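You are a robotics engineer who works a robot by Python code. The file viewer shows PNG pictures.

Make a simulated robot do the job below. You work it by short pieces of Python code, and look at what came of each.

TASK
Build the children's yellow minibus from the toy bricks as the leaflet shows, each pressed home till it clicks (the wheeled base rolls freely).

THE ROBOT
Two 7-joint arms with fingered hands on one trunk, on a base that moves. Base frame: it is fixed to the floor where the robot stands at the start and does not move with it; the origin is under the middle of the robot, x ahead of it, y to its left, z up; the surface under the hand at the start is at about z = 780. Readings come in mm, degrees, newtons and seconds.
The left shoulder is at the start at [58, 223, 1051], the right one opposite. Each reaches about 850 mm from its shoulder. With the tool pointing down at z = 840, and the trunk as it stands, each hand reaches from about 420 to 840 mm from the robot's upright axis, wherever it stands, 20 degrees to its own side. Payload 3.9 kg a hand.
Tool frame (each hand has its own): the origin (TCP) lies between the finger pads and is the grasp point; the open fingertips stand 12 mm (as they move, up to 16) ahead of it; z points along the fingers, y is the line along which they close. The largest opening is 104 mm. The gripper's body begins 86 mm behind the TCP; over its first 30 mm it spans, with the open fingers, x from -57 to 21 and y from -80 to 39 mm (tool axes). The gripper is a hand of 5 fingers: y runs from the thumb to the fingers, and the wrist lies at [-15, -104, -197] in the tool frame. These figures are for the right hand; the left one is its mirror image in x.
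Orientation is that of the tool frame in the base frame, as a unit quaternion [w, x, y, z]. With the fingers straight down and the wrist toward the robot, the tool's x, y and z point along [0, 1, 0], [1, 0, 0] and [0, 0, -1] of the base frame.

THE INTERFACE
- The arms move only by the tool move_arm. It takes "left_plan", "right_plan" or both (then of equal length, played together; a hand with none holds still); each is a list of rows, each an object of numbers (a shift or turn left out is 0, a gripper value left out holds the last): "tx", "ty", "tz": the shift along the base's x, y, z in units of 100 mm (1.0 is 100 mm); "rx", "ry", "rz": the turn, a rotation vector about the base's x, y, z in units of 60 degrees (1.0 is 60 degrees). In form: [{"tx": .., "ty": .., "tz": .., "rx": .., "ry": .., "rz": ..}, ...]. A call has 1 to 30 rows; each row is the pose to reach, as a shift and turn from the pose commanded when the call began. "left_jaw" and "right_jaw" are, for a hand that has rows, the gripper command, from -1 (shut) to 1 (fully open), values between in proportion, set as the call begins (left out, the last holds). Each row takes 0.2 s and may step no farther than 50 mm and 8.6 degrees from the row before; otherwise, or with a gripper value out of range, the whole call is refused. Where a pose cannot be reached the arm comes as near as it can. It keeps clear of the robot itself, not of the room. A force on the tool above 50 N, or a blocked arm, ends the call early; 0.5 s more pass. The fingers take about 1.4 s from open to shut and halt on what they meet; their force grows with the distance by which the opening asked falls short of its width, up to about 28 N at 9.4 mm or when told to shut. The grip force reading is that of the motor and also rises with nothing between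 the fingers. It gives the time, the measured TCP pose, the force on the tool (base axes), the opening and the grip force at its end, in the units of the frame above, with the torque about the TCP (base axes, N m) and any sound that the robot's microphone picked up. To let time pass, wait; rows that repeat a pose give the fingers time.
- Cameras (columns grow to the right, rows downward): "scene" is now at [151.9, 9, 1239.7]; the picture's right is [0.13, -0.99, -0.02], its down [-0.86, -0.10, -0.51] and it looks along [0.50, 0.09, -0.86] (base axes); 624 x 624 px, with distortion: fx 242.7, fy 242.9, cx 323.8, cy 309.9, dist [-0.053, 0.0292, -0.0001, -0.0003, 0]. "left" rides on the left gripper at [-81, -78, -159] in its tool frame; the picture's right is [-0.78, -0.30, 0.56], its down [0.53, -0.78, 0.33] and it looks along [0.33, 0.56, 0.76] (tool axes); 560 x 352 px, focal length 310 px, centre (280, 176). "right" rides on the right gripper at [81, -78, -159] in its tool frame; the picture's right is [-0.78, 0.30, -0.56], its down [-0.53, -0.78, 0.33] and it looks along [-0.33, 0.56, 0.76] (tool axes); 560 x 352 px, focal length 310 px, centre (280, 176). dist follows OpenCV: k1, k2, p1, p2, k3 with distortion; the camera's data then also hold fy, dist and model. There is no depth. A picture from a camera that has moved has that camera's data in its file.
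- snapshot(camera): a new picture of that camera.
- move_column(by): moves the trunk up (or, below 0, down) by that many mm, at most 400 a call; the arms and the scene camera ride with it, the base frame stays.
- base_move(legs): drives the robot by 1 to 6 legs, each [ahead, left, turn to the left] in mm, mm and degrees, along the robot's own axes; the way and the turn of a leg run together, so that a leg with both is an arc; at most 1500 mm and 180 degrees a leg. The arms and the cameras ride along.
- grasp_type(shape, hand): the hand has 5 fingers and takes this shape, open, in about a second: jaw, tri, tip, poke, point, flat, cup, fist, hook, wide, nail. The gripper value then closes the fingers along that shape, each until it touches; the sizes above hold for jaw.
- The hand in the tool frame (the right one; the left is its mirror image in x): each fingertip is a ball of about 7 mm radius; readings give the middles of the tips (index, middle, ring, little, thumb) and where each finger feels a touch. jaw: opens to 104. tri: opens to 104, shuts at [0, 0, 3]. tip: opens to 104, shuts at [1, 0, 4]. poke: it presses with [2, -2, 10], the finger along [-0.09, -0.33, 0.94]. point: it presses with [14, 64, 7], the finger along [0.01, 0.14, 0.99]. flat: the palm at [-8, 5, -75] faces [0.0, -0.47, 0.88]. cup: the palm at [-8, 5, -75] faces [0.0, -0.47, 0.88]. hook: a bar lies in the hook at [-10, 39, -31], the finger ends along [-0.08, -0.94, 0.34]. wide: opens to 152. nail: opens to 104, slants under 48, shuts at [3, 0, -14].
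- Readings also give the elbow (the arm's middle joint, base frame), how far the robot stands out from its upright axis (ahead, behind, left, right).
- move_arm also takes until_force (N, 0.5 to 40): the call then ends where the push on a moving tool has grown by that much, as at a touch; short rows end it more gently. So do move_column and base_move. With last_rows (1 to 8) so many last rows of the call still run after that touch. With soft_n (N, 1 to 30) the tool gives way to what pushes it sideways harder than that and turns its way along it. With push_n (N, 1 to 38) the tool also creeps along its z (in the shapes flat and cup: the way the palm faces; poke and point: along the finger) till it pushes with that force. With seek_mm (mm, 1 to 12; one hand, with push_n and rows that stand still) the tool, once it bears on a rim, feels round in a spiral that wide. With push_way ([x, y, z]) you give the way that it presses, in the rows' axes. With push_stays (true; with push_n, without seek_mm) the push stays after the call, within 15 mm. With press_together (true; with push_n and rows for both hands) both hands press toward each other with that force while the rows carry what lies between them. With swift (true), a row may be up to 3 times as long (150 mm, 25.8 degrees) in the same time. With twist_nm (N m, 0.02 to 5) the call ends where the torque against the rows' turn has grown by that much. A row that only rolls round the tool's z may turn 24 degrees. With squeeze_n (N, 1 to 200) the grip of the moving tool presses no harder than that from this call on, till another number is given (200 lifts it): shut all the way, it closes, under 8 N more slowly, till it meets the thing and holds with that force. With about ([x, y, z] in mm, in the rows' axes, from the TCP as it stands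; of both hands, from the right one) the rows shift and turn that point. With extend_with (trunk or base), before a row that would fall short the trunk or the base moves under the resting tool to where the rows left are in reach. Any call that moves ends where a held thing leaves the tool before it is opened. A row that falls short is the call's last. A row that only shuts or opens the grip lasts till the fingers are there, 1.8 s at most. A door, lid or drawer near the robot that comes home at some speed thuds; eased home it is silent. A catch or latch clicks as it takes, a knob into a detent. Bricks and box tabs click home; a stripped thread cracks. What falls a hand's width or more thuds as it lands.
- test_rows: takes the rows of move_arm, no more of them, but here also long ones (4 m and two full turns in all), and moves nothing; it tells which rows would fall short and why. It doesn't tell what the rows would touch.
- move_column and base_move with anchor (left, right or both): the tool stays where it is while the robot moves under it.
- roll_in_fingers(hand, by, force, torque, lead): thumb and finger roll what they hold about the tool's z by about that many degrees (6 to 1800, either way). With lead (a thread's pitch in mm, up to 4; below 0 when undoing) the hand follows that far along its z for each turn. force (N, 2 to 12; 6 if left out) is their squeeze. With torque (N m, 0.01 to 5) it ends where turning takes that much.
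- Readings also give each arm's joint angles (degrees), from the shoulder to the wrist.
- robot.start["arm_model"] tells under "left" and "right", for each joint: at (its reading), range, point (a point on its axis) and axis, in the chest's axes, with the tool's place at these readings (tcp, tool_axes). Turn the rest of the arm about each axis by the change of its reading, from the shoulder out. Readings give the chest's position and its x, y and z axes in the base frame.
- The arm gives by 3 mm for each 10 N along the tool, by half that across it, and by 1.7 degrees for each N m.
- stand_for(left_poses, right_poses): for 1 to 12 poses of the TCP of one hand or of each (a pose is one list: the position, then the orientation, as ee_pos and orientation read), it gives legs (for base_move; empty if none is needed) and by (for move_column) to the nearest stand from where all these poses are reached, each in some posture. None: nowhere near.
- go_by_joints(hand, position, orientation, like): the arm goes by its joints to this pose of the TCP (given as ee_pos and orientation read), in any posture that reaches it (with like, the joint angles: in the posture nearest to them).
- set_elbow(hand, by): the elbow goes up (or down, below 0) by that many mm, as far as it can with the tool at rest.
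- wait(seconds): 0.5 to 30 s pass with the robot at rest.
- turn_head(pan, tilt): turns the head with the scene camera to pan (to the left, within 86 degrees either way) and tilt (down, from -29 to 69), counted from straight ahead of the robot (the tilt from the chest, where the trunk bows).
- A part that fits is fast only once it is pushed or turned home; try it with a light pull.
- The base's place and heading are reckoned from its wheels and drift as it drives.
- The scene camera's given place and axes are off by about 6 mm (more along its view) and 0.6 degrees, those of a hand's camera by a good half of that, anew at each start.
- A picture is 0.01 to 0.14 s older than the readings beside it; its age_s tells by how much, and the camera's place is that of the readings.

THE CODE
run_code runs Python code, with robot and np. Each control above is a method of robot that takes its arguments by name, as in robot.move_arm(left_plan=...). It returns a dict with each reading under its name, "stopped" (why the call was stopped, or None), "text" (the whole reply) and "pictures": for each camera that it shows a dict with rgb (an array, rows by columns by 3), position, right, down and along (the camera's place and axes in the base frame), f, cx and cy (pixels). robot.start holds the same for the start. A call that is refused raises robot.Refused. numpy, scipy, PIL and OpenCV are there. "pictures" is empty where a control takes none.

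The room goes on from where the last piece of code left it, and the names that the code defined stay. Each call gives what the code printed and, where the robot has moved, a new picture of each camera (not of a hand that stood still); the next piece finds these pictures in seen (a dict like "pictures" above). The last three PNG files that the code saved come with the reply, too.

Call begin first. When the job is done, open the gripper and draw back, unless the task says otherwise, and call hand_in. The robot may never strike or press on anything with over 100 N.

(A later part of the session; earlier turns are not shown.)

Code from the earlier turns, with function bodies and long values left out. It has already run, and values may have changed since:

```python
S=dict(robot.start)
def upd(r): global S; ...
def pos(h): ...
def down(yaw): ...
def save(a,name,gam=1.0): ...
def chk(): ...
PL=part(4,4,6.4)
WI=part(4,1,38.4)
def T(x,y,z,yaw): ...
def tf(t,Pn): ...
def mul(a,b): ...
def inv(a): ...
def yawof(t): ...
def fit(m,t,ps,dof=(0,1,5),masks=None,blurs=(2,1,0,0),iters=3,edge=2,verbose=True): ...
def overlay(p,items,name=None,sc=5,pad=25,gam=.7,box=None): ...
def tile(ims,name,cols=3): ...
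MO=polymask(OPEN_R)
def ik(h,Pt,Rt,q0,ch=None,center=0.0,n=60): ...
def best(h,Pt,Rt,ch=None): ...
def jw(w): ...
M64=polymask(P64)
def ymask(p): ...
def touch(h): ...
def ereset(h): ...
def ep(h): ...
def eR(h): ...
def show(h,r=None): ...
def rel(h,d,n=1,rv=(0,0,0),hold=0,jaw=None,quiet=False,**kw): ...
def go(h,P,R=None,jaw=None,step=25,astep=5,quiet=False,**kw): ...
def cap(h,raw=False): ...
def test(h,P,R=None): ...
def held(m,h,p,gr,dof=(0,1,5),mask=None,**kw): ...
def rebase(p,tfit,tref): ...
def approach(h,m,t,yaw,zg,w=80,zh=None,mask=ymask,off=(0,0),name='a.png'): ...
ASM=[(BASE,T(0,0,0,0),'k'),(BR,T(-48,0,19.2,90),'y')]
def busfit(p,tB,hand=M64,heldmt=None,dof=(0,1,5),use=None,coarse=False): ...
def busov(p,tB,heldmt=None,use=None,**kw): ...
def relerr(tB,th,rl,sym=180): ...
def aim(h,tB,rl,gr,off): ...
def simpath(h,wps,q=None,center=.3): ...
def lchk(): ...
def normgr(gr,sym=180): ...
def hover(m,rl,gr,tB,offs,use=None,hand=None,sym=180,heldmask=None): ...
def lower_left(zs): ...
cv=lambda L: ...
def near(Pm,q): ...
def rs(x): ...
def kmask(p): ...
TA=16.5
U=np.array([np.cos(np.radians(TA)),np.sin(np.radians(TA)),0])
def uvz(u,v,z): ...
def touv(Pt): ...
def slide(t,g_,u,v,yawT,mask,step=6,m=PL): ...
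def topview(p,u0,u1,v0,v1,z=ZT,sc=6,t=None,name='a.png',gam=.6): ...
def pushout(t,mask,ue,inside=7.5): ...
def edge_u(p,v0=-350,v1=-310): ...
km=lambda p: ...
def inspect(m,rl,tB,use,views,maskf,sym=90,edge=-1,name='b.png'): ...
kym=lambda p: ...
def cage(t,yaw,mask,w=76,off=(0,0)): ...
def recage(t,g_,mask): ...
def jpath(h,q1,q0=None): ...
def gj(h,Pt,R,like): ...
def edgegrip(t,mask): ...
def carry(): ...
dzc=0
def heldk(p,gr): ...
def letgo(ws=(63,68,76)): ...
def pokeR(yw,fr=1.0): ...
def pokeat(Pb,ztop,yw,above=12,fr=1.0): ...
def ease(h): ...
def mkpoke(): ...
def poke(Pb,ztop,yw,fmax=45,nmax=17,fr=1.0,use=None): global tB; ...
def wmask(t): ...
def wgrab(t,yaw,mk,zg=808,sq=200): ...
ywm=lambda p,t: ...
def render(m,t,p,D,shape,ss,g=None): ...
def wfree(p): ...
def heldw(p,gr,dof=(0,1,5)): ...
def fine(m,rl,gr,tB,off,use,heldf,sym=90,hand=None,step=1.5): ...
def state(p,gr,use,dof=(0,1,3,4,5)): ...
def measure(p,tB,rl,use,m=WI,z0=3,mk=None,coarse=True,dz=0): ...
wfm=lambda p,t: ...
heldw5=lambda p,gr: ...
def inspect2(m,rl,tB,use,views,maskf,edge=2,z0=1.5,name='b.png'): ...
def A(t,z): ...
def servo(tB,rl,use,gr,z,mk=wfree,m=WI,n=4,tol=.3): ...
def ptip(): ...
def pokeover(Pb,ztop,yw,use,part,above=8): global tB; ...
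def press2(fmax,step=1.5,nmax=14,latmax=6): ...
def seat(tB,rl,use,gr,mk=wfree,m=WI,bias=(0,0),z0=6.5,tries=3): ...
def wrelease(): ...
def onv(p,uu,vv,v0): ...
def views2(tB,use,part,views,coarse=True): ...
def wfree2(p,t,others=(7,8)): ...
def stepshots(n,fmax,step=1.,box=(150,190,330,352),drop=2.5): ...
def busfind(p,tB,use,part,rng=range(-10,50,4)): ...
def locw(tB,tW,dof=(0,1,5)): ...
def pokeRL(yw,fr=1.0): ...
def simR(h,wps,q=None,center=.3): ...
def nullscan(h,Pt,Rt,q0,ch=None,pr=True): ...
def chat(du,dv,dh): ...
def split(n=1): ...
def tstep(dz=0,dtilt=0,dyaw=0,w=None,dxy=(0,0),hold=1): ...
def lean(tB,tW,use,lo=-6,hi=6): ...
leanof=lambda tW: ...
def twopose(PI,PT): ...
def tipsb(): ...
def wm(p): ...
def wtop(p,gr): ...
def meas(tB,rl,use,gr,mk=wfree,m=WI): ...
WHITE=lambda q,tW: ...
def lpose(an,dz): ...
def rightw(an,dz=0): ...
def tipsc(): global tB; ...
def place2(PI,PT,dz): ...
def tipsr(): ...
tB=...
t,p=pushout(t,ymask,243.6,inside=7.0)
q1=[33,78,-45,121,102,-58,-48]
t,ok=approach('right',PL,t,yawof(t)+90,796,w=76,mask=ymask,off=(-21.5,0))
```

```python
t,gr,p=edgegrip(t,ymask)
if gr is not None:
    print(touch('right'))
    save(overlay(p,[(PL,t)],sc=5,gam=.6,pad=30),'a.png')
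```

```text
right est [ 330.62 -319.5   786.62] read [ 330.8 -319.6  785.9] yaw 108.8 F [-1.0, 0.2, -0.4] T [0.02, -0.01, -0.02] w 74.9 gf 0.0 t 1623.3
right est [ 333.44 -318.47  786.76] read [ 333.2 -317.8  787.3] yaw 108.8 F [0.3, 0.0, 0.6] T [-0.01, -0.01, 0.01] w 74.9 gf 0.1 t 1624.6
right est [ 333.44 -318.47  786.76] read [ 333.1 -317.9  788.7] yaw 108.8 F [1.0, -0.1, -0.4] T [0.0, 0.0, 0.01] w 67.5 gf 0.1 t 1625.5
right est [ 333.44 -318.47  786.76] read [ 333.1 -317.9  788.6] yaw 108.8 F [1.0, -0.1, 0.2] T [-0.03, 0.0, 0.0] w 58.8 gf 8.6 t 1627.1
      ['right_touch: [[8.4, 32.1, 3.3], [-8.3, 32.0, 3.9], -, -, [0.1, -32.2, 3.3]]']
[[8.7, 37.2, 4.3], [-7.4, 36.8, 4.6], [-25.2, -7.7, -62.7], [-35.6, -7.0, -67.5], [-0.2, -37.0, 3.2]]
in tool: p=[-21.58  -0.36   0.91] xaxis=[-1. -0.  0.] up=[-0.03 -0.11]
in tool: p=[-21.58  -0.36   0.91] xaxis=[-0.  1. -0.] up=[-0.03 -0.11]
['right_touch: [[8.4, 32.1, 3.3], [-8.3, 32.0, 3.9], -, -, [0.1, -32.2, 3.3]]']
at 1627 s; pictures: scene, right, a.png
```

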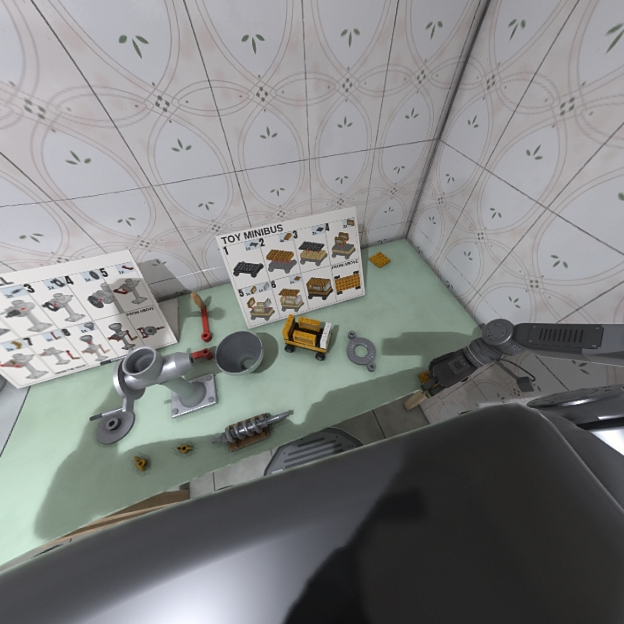

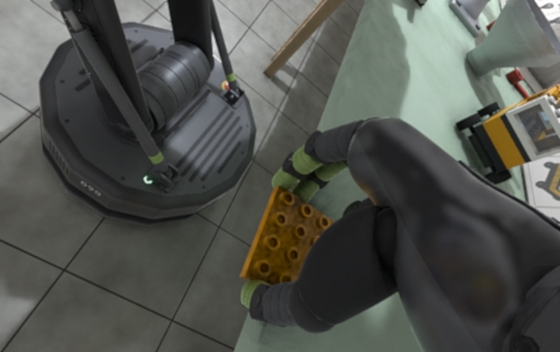

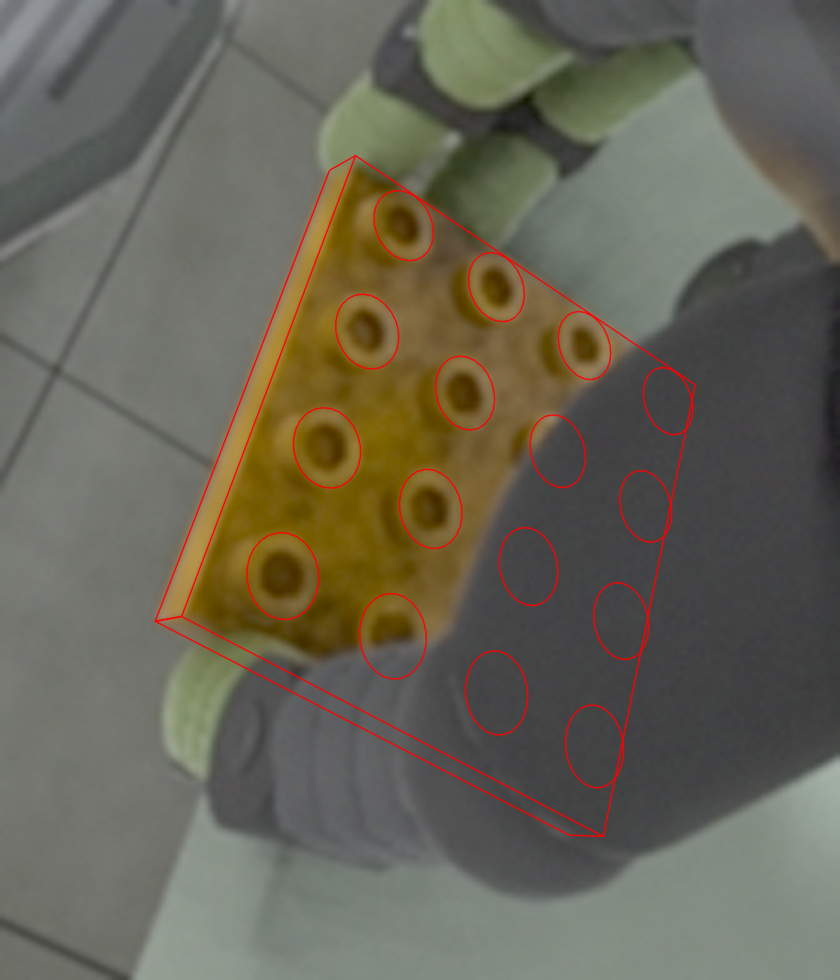

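```python
rel('right',[0,0,10],n=5,quiet=True); rel('right',[0,0,8],n=3,quiet=True)
p=cap('right'); th,g6=held(PL,'right',p,gr,dof=range(6),iters=5)
rel('right',U*50,n=8)
p=cap('right'); th,g6=held(PL,'right',p,gr,dof=range(6),iters=5); th3,g3=held(PL,'right',p,gr,dof=(0,1,2,5),iters=5)
save(overlay(p,[(PL,th)],sc=5,gam=.6,pad=30),'a.png'); print(dzc)
```

```text
held in tool: p=[-22.31   0.34   2.  ] xaxis=[ 0.    1.   -0.01] up=[ 0.5 -0.7]
right est [ 381.61 -303.94  804.93] read [ 382.5 -304.3  805.3] yaw 108.8 F [-0.4, 0.3, -1.3] T [-0.02, -0.01, -0.01] w 58.8 gf 8.0 t 1631.4
      ['right_touch: [[7.4, 32.3, 4.8], [-8.1, 31.8, 3.3], -, -, [-0.4, -31.5, 2.7]]']
held in tool: p=[-22.63   0.67   2.71] xaxis=[ 0.01  1.   -0.02] up=[ 0.17 -1.11]
held in tool: p=[-21.93  -0.15   1.4 ] xaxis=[-0.  1. -0.] up=[-0.03 -0.11]
0
at 1631 s; pictures: scene, right, a.png
```

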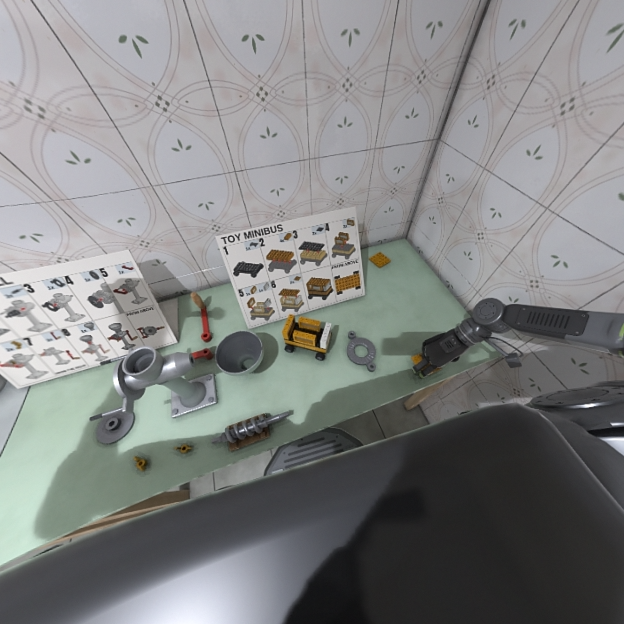

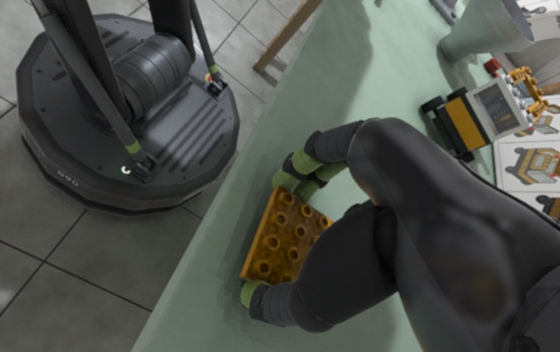

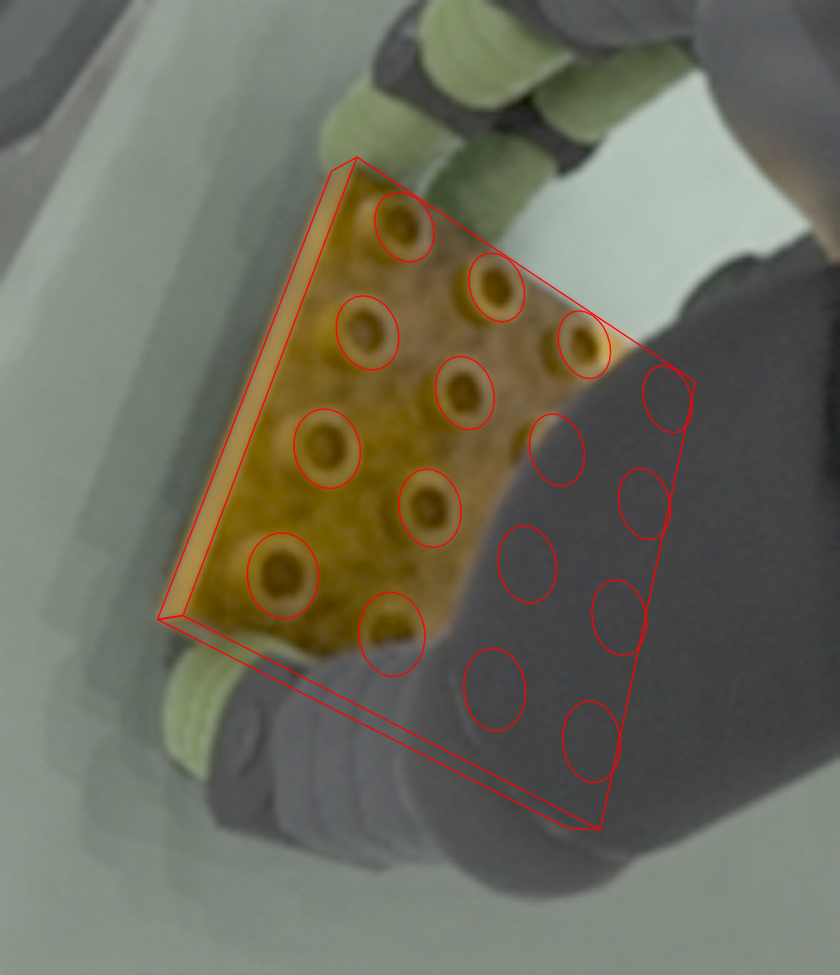

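```python
gr=g3; dzc=50
carry()
rl=T(-32,0,70.4,90); USE=[5,6,7,8,9]
R_=aim('right',tB,rl,gr,[0,0,30]); print(R_[0], yawof(R_), eR('right').as_matrix().round(2), R_[1].as_matrix().round(2))
p=cap('right'); th,g3=held(PL,'right',p,gr,dof=(0,1,5))
tB=busfit(p,tB,heldmt=(PL,th),use=USE,coarse=True); save(busov(p,tB,(PL,th),use=USE),'a.png')
```

```text
[25.5, 79.5, -53.7, 117.0, 67.6, -33.1, 0.6]
right est [495.11  19.45 930.61] read [495.2  19.  931.1] yaw -13.0 F [0.2, 1.2, 0.0] T [-0.02, -0.02, 0.0] w 57.8 gf 7.8 t 1645.4
      ['right_touch: [[8.5, 31.3, 3.4], [-8.9, 31.6, 4.1], -, -, [-0.5, -31.3, 2.6]]']
[37.1, 22.5, -59.6, 117.0, 6.7, -111.9, 82.3]
[511.89  97.48 913.39] 72.83977907976049 [[ 0.23  0.97 -0.  ]
 [ 0.97 -0.23 -0.  ]
 [-0.    0.   -1.  ]] [[ 0.3   0.96 -0.  ]
 [ 0.96 -0.3   0.  ]
 [-0.   -0.   -1.  ]]
held in tool: p=[-22.06  -0.2    1.4 ] xaxis=[-0.  1. -0.] up=[-0.03 -0.11]
asm p=[494.13  47.03 811.6 ] yaw=-108.06 up=[ 0. -0.] q ['0.62/2541', '0.68/1314', '0.76/3509', '0.77/3908', '0.62/3190']
at 1645 s; pictures: scene, right, a.png
```

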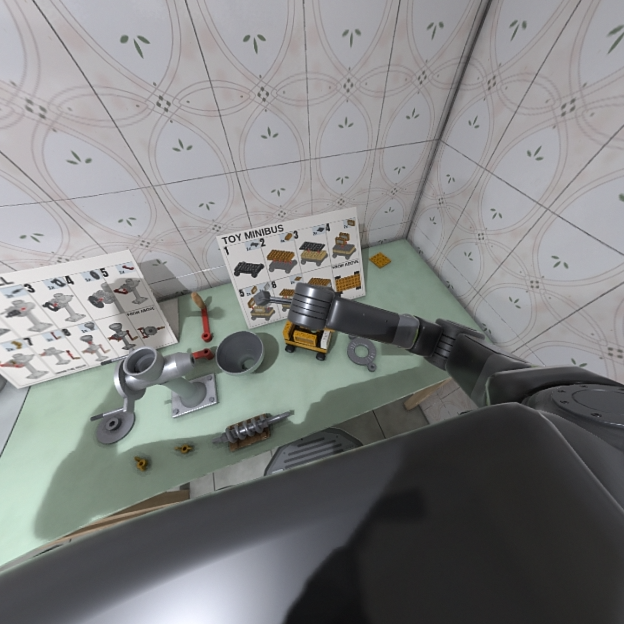

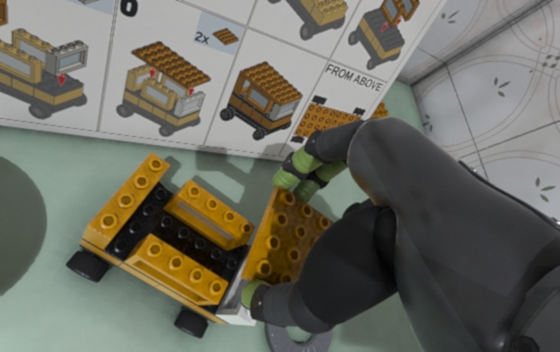

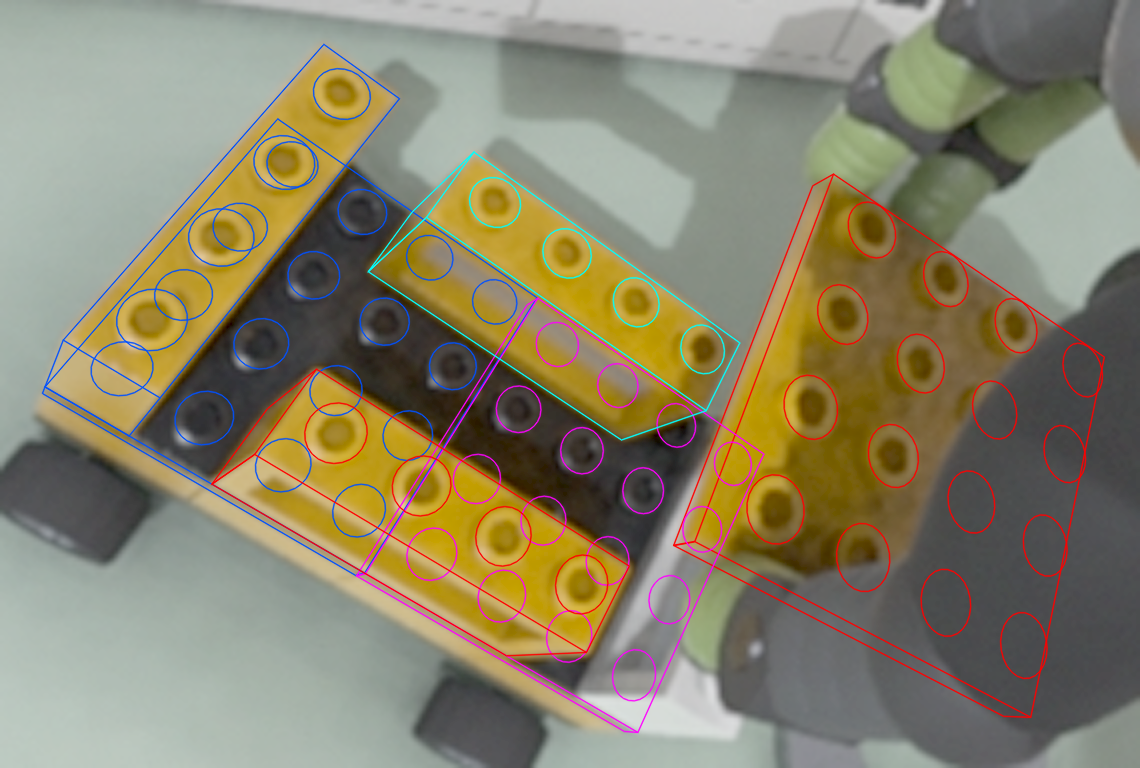

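```python
R_=aim('right',tB,rl,gr,[0,0,4])
o=best('right',*R_); print(np.round(o[0]),o[1:]); print(test('right',*R_)); chk()
o=ik('right',*R_,S['right_joint angles']); print(np.round(o[0]),o[1:])
o=ik('right',ep('right'),eR('right'),S['right_joint angles'],center=.6); print(np.round(o[0]),o[1:])
```

```text
[ 65.  14. -95.  97.  31. -99. 115.] (np.float64(2.9147003384293595e-13), np.float64(15.976346387491375), array([ 430.03, -182.24, 1132.17]))
every row is in reach
  elbow [349.0, -254.3, 1027.9] wall 300
[  39.    9.  -64.   97.    1. -107.   88.] (np.float64(6.926933718385464e-08), np.float64(7.961690997925615), array([ 346.25, -173.82, 1021.76]))
[ 71.  29. -98. 117.  35. -99. 115.] (np.float64(3.4645037723188583e-13), np.float64(16.059270278356408), array([ 436.02, -266.73, 1174.34]))
at 1645 s; pictures: scene
```

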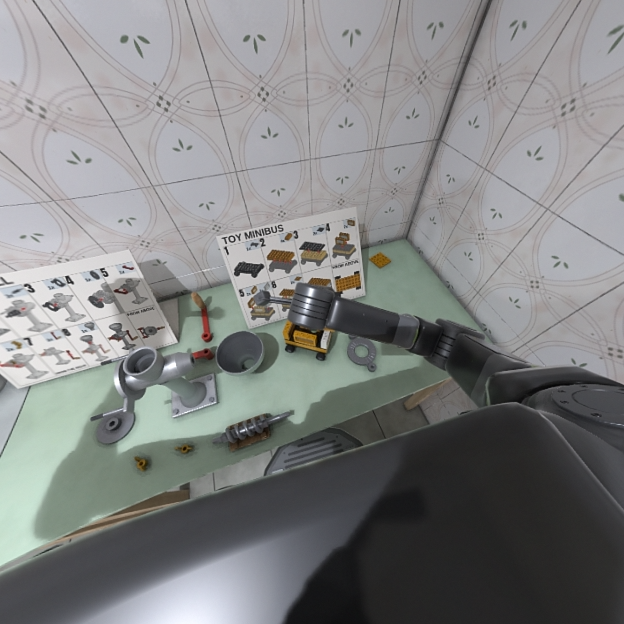

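```python
r=upd(robot.set_elbow(hand='right',by=90)); ereset('right'); show('right'); print(S['right_joint angles'])
gr=g3
ims=[]
for off in ([45,0,22],[25,0,16],[0,0,12]):
    go('right',*aim('right',tB,rl,gr,off),step=5,astep=2,until_force=3,quiet=True); show('right')
    p=cap('right'); th,g_=held(PL,'right',p,gr,dof=(0,1,5))
    t1=busfit(p,tB,heldmt=(PL,th),use=USE)
    relerr(t1,th,rl,90); ims.append(busov(p,t1,(PL,th),use=USE))
    if off[0]>10: tB=t1
    gr=g_
print(S['right_joint angles']); save(ims[1],'a.png'); save(ims[2],'b.png')
```

```text
right est [495.6  19.3 931.1] read [495.6  19.3 931.1] yaw -13.1 F [-0.4, -1.0, 0.0] T [-0.01, -0.03, 0.02] w 57.8 gf 8.4 t 1646.6
[60.1, 29.2, -85.2, 117.0, 26.8, -105.1, 105.9]
right est [496.99  55.87 905.07] read [496.9  56.1 904.8] yaw -17.9 F [0.7, -0.1, -1.2] T [-0.01, -0.02, -0.01] w 57.8 gf 8.6 t 1649.6
held in tool: p=[-21.98  -0.16   1.4 ] xaxis=[ 0.  1. -0.] up=[-0.03 -0.11]
asm p=[493.65  46.79 811.6 ] yaw=-107.86 up=[ 0. -0.] q ['0.63/1502', '0.67/1595', '0.76/1940', '0.76/3909']
  part minus slot (bus frame): [44.29 -0.21 21.43] dyaw 0.05 tilt [-0.07  0.06]
right est [502.47  74.4  899.16] read [501.9  74.6 898.6] yaw -18.0 F [0.0, 0.0, -0.3] T [0.0, 0.02, 0.01] w 57.7 gf 8.7 t 1651.0
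held in tool: p=[-22.15  -0.11   1.4 ] xaxis=[ 0.  1. -0.] up=[-0.03 -0.11]
asm p=[493.79  47.59 811.6 ] yaw=-107.86 up=[ 0. -0.] q ['0.73/670', '0.31/538', '0.79/784', '0.71/4248']
  part minus slot (bus frame): [26.11 -0.21 15.46] dyaw 0.10 tilt [-0.05  0.07]
right est [510.56  99.15 895.93] read [510.5  99.4 897.7] yaw -18.1 F [0.2, 1.3, 0.2] T [-0.02, -0.04, 0.01] w 57.7 gf 8.8 t 1652.7
held in tool: p=[-22.22  -0.14   1.4 ] xaxis=[ 0.  1. -0.] up=[-0.03 -0.11]
asm p=[492.99  46.66 811.6 ] yaw=-107.94 up=[ 0. -0.] q ['0.89/2487']
  part minus slot (bus frame): [-0.9   0.16 12.56] dyaw 0.11 tilt [0.09 0.15]
[58.5, 13.9, -85.4, 98.0, 24.8, -103.9, 108.6]
at 1653 s; pictures: scene, right, a.png, b.png
```

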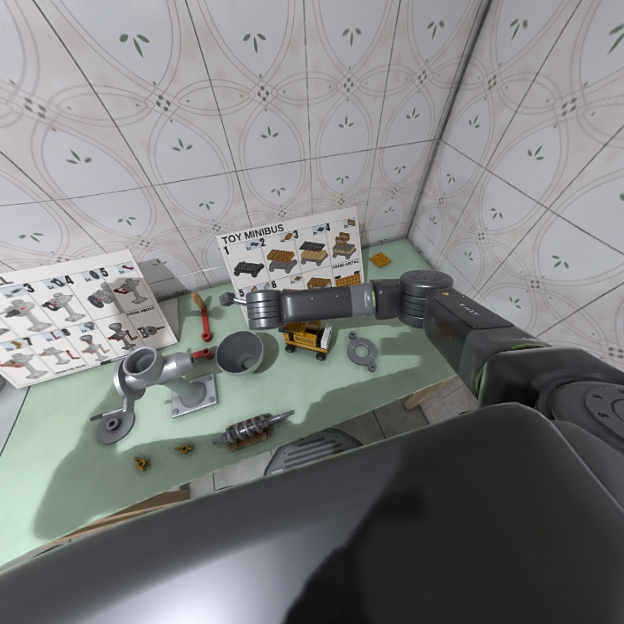

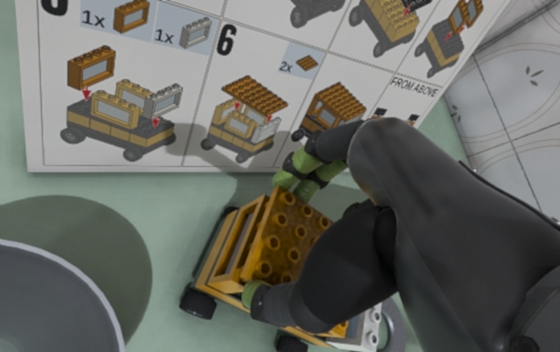

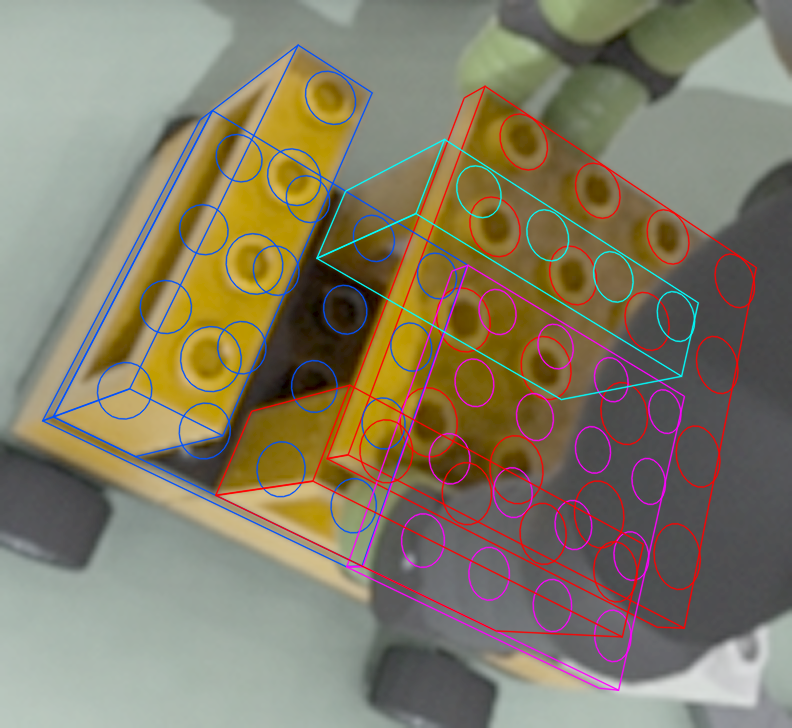

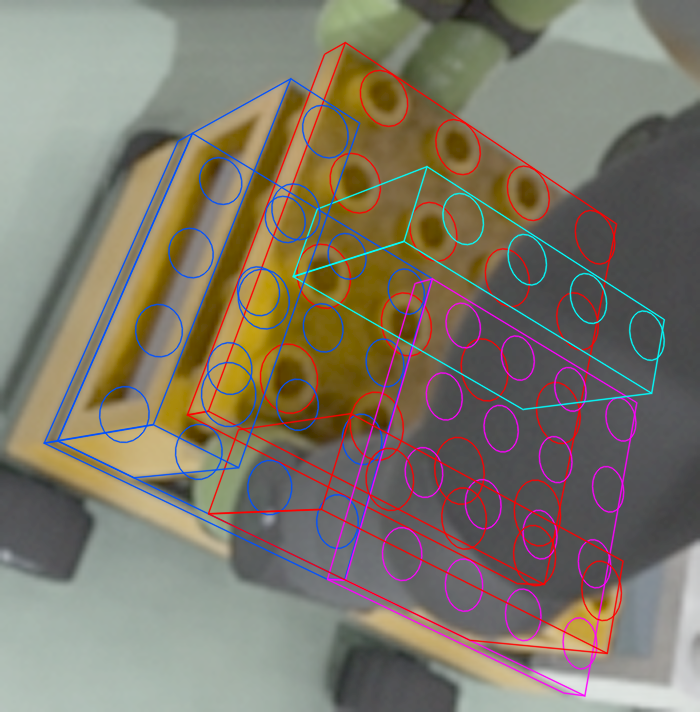

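```python
def measP(tB,rl,gr,use,ztrue=None):
    p=cap('right'); th,gr=held(PL,'right',p,gr,dof=(0,1,5)); tB=busfit(p,tB,heldmt=(PL,th),use=use)
    d,dy=relerr(tB,th,rl,90); o=tf(inv(tB),p['position'])-(rl[0]+[-32,0,-6.4]); ray=o/o[2]
    return tB,gr,d,dy,ray,p,th
tB=t1
for z in (8,6.5):
    go('right',*aim('right',tB,rl,gr,[0,0,z]),step=1.5,astep=1.5,quiet=True); show('right')
    tB,gr,d,dy,ray,p,th=measP(tB,rl,gr,USE)
print(ray)
for k in range(8):
    dxy=-tB[1].apply([d[0],d[1],0])*.5 if d[2]>4.7 else np.zeros(3)
    rel('right',dxy+[0,0,-1],n=1,hold=1,quiet=True); print(S['right_force'],pos('right'))
    tB,gr,d,dy,ray,p,th=measP(tB,rl,gr,USE)
    if S['right_force'][2]>1.8: break
print('corr 3.7',d+ray*(3.7-d[2]),'corr 4.5',d+ray*(4.5-d[2]))
save(overlay(p,[(PL,th),(WI,mul(tB,ASM[9][1]))],sc=7,gam=.7,pad=10),'a.png')
```

```text
right est [509.59  98.2  891.32] read [508.3  98.3 891. ] yaw -18.1 F [-0.6, 0.2, -0.2] T [0.02, 0.0, 0.01] w 57.7 gf 7.6 t 1653.8
held in tool: p=[-22.19  -0.11   1.4 ] xaxis=[ 0.  1. -0.] up=[-0.03 -0.11]
asm p=[493.14  46.5  811.6 ] yaw=-107.88 up=[ 0. -0.] q ['0.87/2402']
  part minus slot (bus frame): [-0.08 -0.39  7.96] dyaw -0.00 tilt [0.1  0.07]
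right est [509.88  98.24 889.91] read [509.5  99.3 890. ] yaw -18.1 F [-0.3, 0.2, 0.5] T [0.04, -0.05, -0.03] w 57.7 gf 7.9 t 1654.6
held in tool: p=[-22.17  -0.1    1.4 ] xaxis=[ 0.  1. -0.] up=[-0.03 -0.11]
asm p=[493.32  46.51 811.6 ] yaw=-107.77 up=[ 0. -0.] q ['0.85/2291']
  part minus slot (bus frame): [-0.28 -0.11  6.45] dyaw -0.04 tilt [-0.04 -0.1 ]
[-0.42 -0.45  1.  ]
[0.3, 0.6, -0.4] [510.1  97.8 889.5]
held in tool: p=[-22.14  -0.1    1.4 ] xaxis=[ 0.  1. -0.] up=[-0.03 -0.11]
asm p=[492.26  47.09 811.6 ] yaw=-107.66 up=[ 0. -0.] q ['0.86/2359']
  part minus slot (bus frame): [0.02 1.29 5.46] dyaw -0.14 tilt [-0.07 -0.2 ]
[0.5, -0.1, 0.6] [510.3  98.  887.7]
held in tool: p=[-22.21  -0.11   1.4 ] xaxis=[ 0.  1. -0.] up=[-0.03 -0.11]
asm p=[492.49  47.05 811.6 ] yaw=-107.62 up=[ 0. -0.] q ['0.85/2262']
  part minus slot (bus frame): [0.03 0.52 4.42] dyaw -0.14 tilt [-0.09 -0.27]
[1.1, -0.2, 0.2] [509.9  98.6 887.3]
held in tool: p=[-21.75  -0.24   1.4 ] xaxis=[-0.  1. -0.] up=[-0.03 -0.1 ]
asm p=[493.2   47.58 811.6 ] yaw=-107.78 up=[ 0. -0.] q ['0.85/2176']
  part minus slot (bus frame): [ 0.35 -0.15  3.52] dyaw -0.42 tilt [-0.12 -0.31]
[0.5, -0.2, 1.8] [510.2  98.8 887. ]
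held in tool: p=[-21.75  -0.36   1.4 ] xaxis=[-0.  1. -0.] up=[-0.03 -0.1 ]
asm p=[493.04  47.75 811.6 ] yaw=-107.77 up=[ 0. -0.] q ['0.85/1976']
  part minus slot (bus frame): [0.43 0.03 2.78] dyaw -0.49 tilt [-0.14 -0.34]
[0.3, 0.0, 2.2] [510.2  99.1 886.5]
held in tool: p=[-22.05  -0.13   1.4 ] xaxis=[ 0.  1. -0.] up=[-0.03 -0.1 ]
asm p=[492.99  48.04 811.6 ] yaw=-107.83 up=[ 0. -0.] q ['0.86/2272']
  part minus slot (bus frame): [0.76 0.42 2.04] dyaw -0.15 tilt [-0.13 -0.35]
corr 3.7 [ 0.05 -0.35  3.7 ] corr 4.5 [-0.29 -0.72  4.5 ]
at 1658 s; pictures: scene, right, a.png
```

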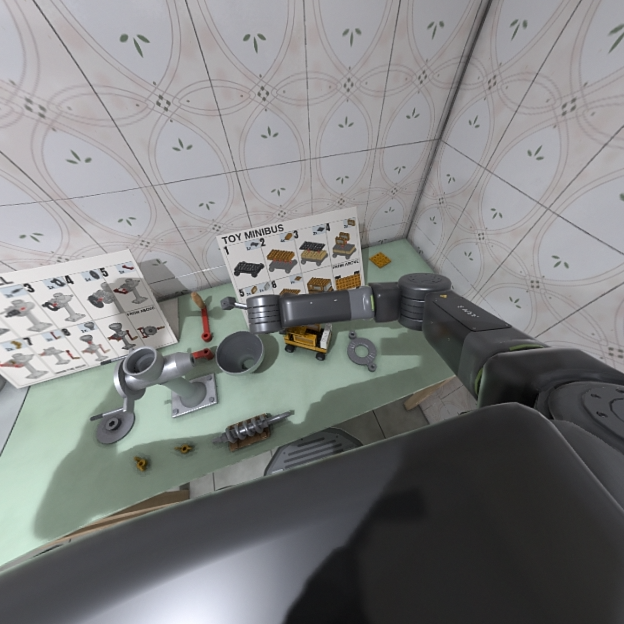

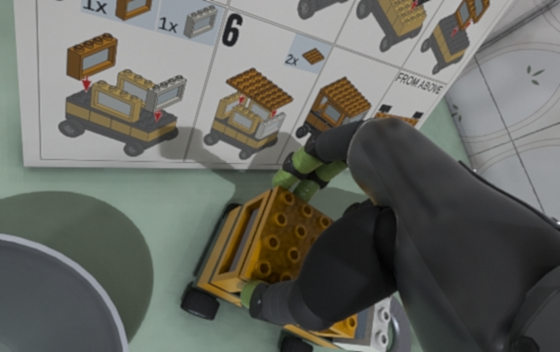

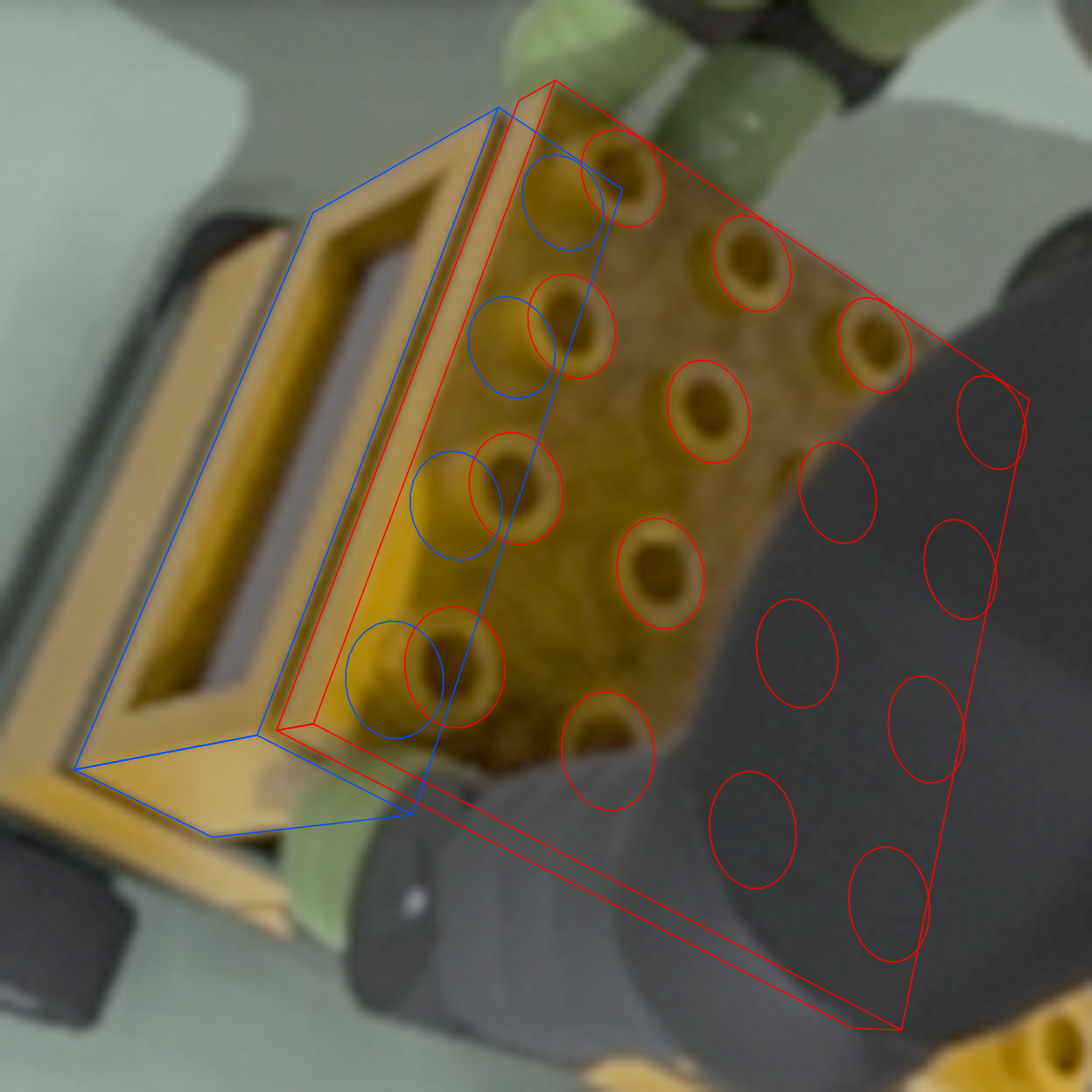

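```python
rel('right',[0,0,-.7],n=1,hold=1,quiet=True); print(S['right_force'])
letgo()
tB,tP=inspect(PL,rl,tB,[6,7,8,9],[((20,-10,130),0),((50,-20,125),35)],ymask,edge=-1)
```

```text
[0.5, -0.3, 3.8]
right est [510.11  98.41 916.81] read [510.5  97.8 916.7] yaw -18.0 F [0.2, 0.4, 0.4] T [-0.02, 0.01, 0.01] w 84.4 gf 0.1 t 1664.2
asm p=[493.68  46.57 811.24] yaw=-108.16 up=[ 0. -0.] q ['0.53/679', '0.71/1179', '0.83/1845', '0.71/264']
asm p=[493.24  47.51 810.71] yaw=-107.50 up=[ 0. -0.] q ['0.68/1180', '0.72/1328', '0.87/2530', '0.69/551']
 level fit [-0.3  -0.79  4.71] dyaw 0.26
fit p=[-32.25  -0.8   75.07] yaw=90.07 up=[-0.74 -0.18] q ['0.77', '0.84']
 6dof [-0.25 -0.8   4.67]
at 1668 s; pictures: scene, right, b.png
```

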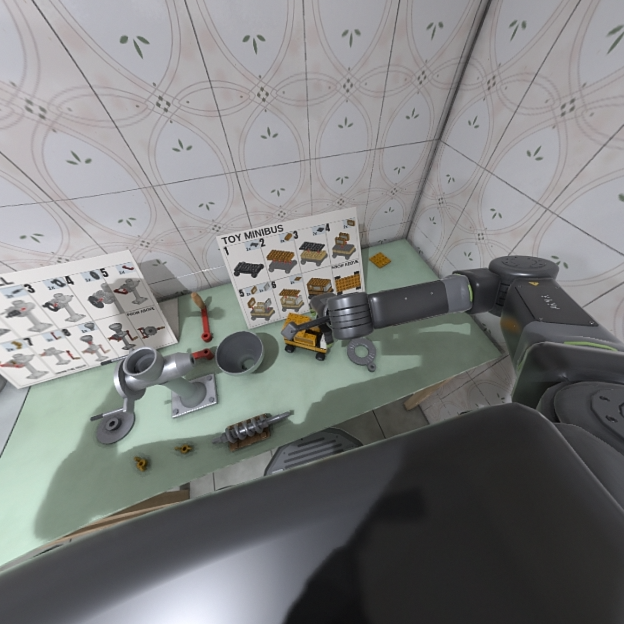

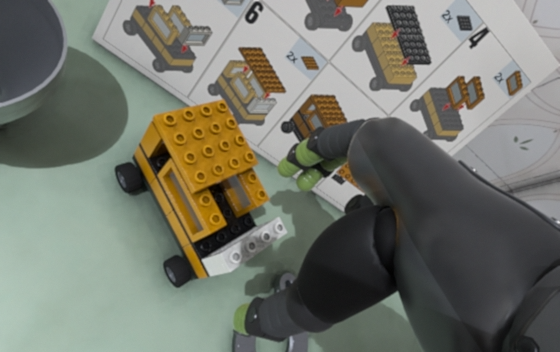

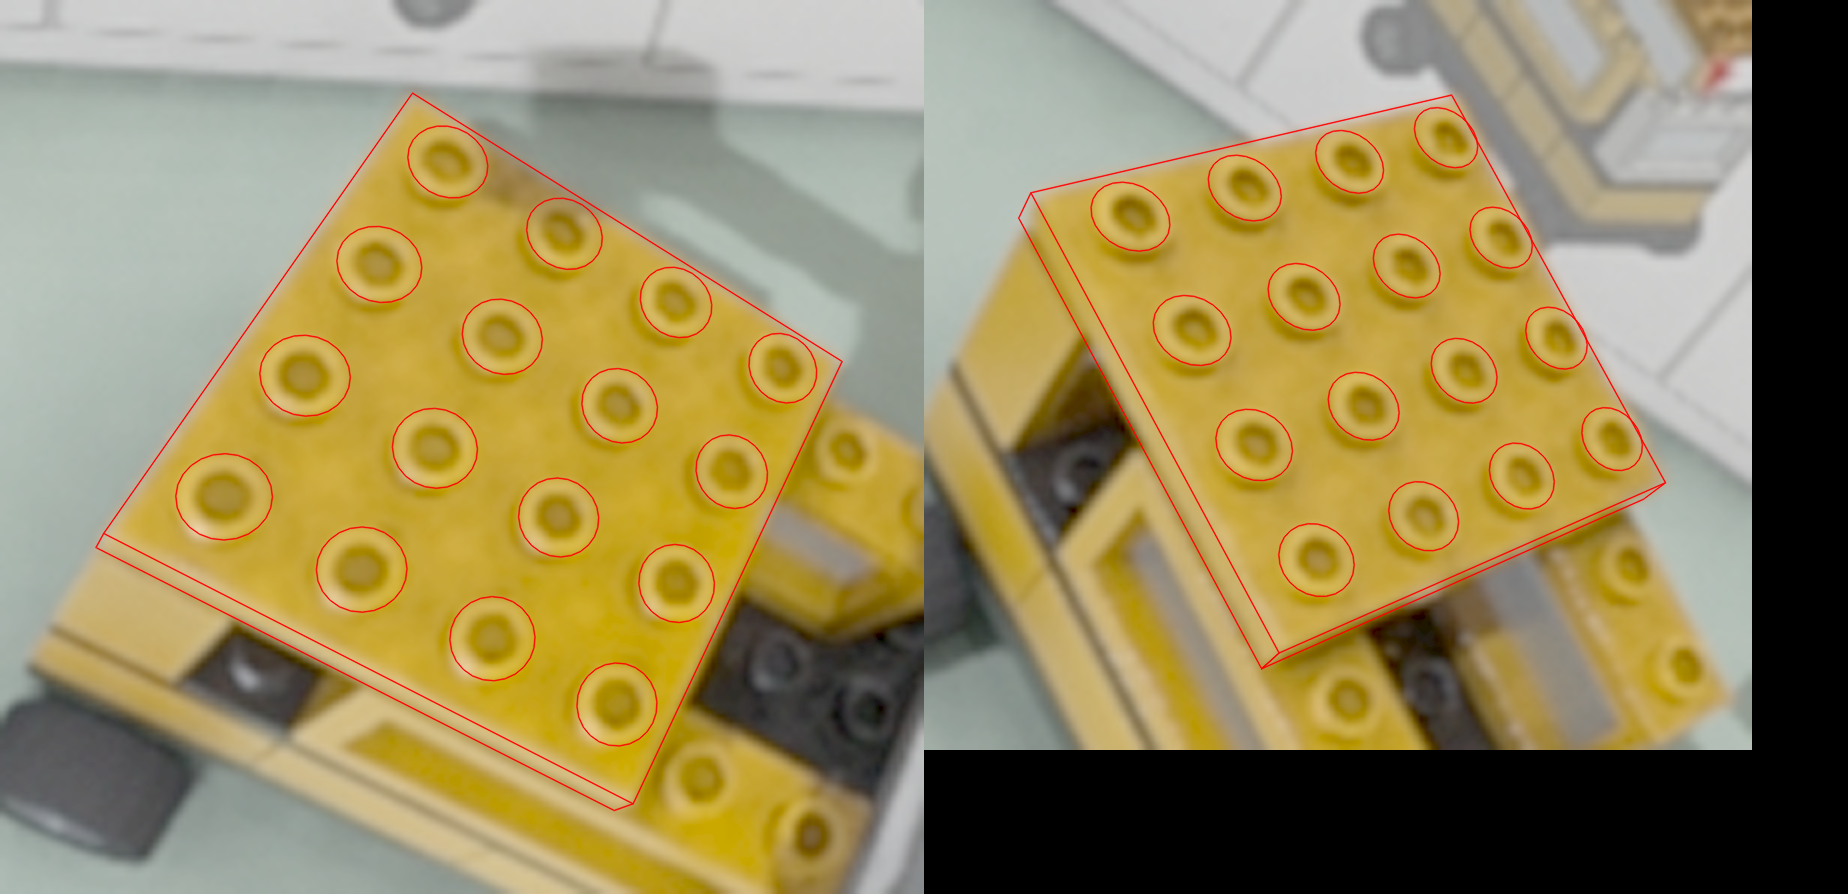

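```python
VV=[]
for Pb,yw in (((45,45,128),0),((45,-70,115),0)):
    go('right',tf(tB,Pb),down(yawof(tB)+90+yw),step=10,astep=4,quiet=True)
    p=cap('right'); t1=busfit(p,tB,hand=M64&MO,heldmt=(PL,mul(tB,tP)),use=[6,7,8,9],dof=(0,1,5)); tB=t1
    q=rebase(p,t1,T(0,0,0,0)); VV.append(q)
    for z in (3.7,4.5):
        t=fit(PL,(rl[0]+[0,0,z],rl[1]),q,masks=[ymask(q)],dof=(0,1,5),iters=5,edge=-1,verbose=False); print(z,t[0]-rl[0],yawof(t))
t=fit(PL,tP,VV,masks=[ymask(q) for q in VV],dof=range(6),iters=5,edge=-1); print(t[0]-rl[0])
tile([overlay(q,[(PL,t),(WI,ASM[7][1]),(WI,ASM[8][1])],sc=4,gam=.6,pad=10) for q in VV],'a.png')
```

```text
asm p=[493.54  48.23 811.6 ] yaw=-108.02 up=[ 0. -0.] q ['0.64/1824', '0.65/1415', '0.76/1489']
3.7 [-0.16  0.01  3.7 ] 89.7277457822531
4.5 [-0.18 -0.09  4.5 ] 89.73478667982094
asm p=[493.22  47.53 811.6 ] yaw=-107.96 up=[ 0. -0.] q ['0.75/381', '0.78/1194', '0.88/2448', '0.66/679']
3.7 [-0.13 -0.27  3.7 ] 90.16125259688586
4.5 [-0.14 -0.9   4.5 ] 90.15087209938699
fit p=[-32.11   0.12  73.72] yaw=89.68 up=[-1.11 -0.59] q ['0.75', '0.85']
[-0.11  0.12  3.32]
at 1673 s; pictures: scene, right, a.png
```

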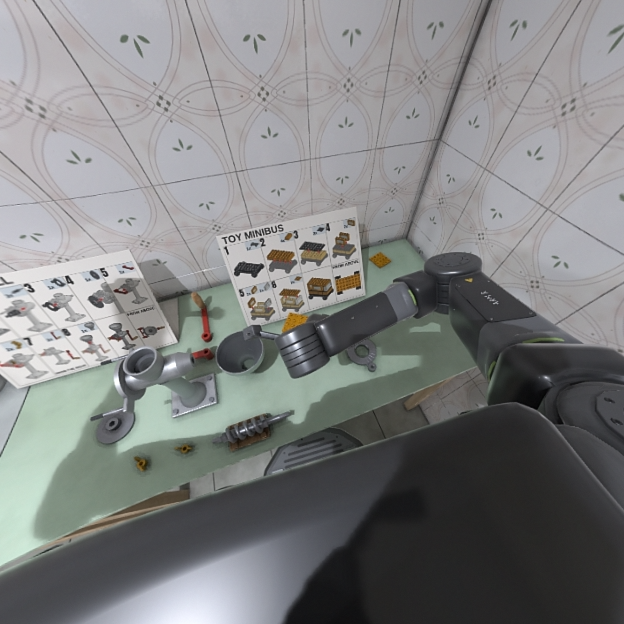

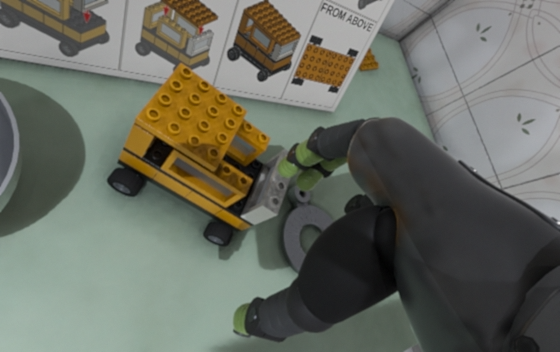

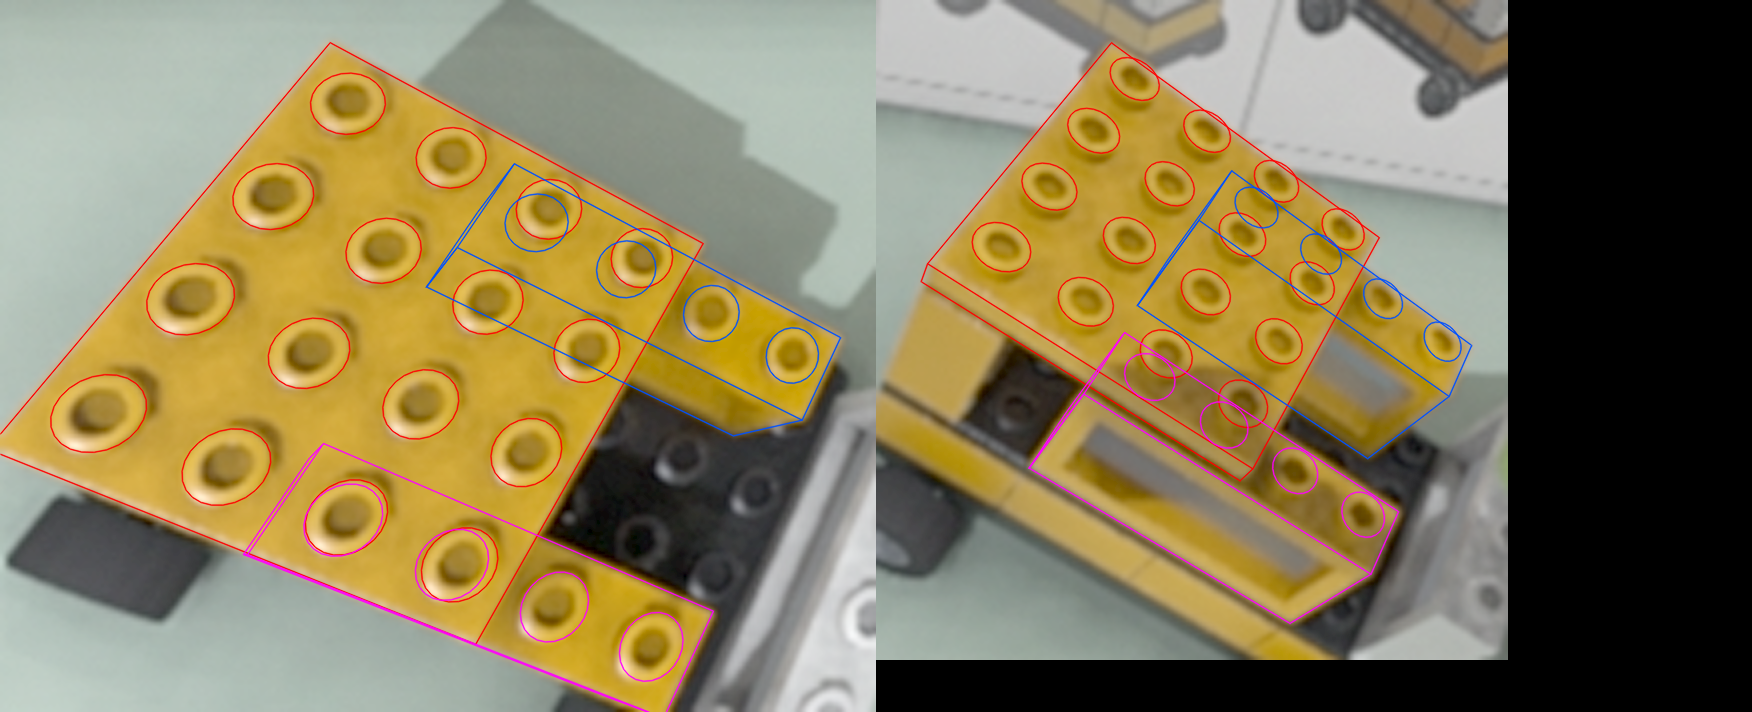

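```python
tP=t
go('right',tf(tB,(30,-20,150)),down(yawof(tB)+90+15),step=10,astep=4,quiet=True)
print(mkpoke()); ereset('right'); print(S['right_joint angles'])
p=pokeover((-32,0),73.7,20,[6,7,8,9],(PL,tP),above=8)
t=fit(PL,mul(tB,tP),p,masks=[ymask(p)],edge=-1); print('tip in plate',tf(inv(t),ptip()))
save(overlay(p,[(PL,t)],sc=5,gam=.7,pad=25),'a.png'); print(S['right_joint angles'])
```

```text
[ 3.3 -1.4  2.4] [  5.9  -3.1 -41.9]
True
[75.7, 30.7, -98.2, 125.9, 36.7, -98.8, 111.1]
right est [502.18  75.08 910.94] read [501.4  75.  911.1] yaw 19.2 F [-0.2, -0.6, 0.4] T [-0.02, 0.0, -0.03] w 0.0 gf 0.2 t 1687.0
asm p=[493.27  47.27 811.6 ] yaw=-108.23 up=[ 0. -0.] q ['0.91/175', '0.84/2932', '0.62/1103']
right est [503.09  74.46 902.57] read [503.4  73.3 901.8] yaw 19.0 F [-0.2, 0.1, 0.3] T [0.03, -0.02, 0.01] w 0.0 gf 0.0 t 1688.6
asm p=[493.43  47.   811.6 ] yaw=-108.08 up=[ 0. -0.] q ['0.89/179', '0.79/2840', '0.71/1198']
tip in bus [-32.28  -0.35  87.9 ] [3.0, -0.2, 3.8]
fit p=[503.64  77.65 885.32] yaw=-18.16 up=[-0.22  1.23] q ['0.71']
tip in plate [-0.41 -0.3  14.19]
[69.7, 31.8, -112.0, 118.2, -1.8, -74.7, 108.8]
at 1689 s; pictures: scene, right, a.png
```

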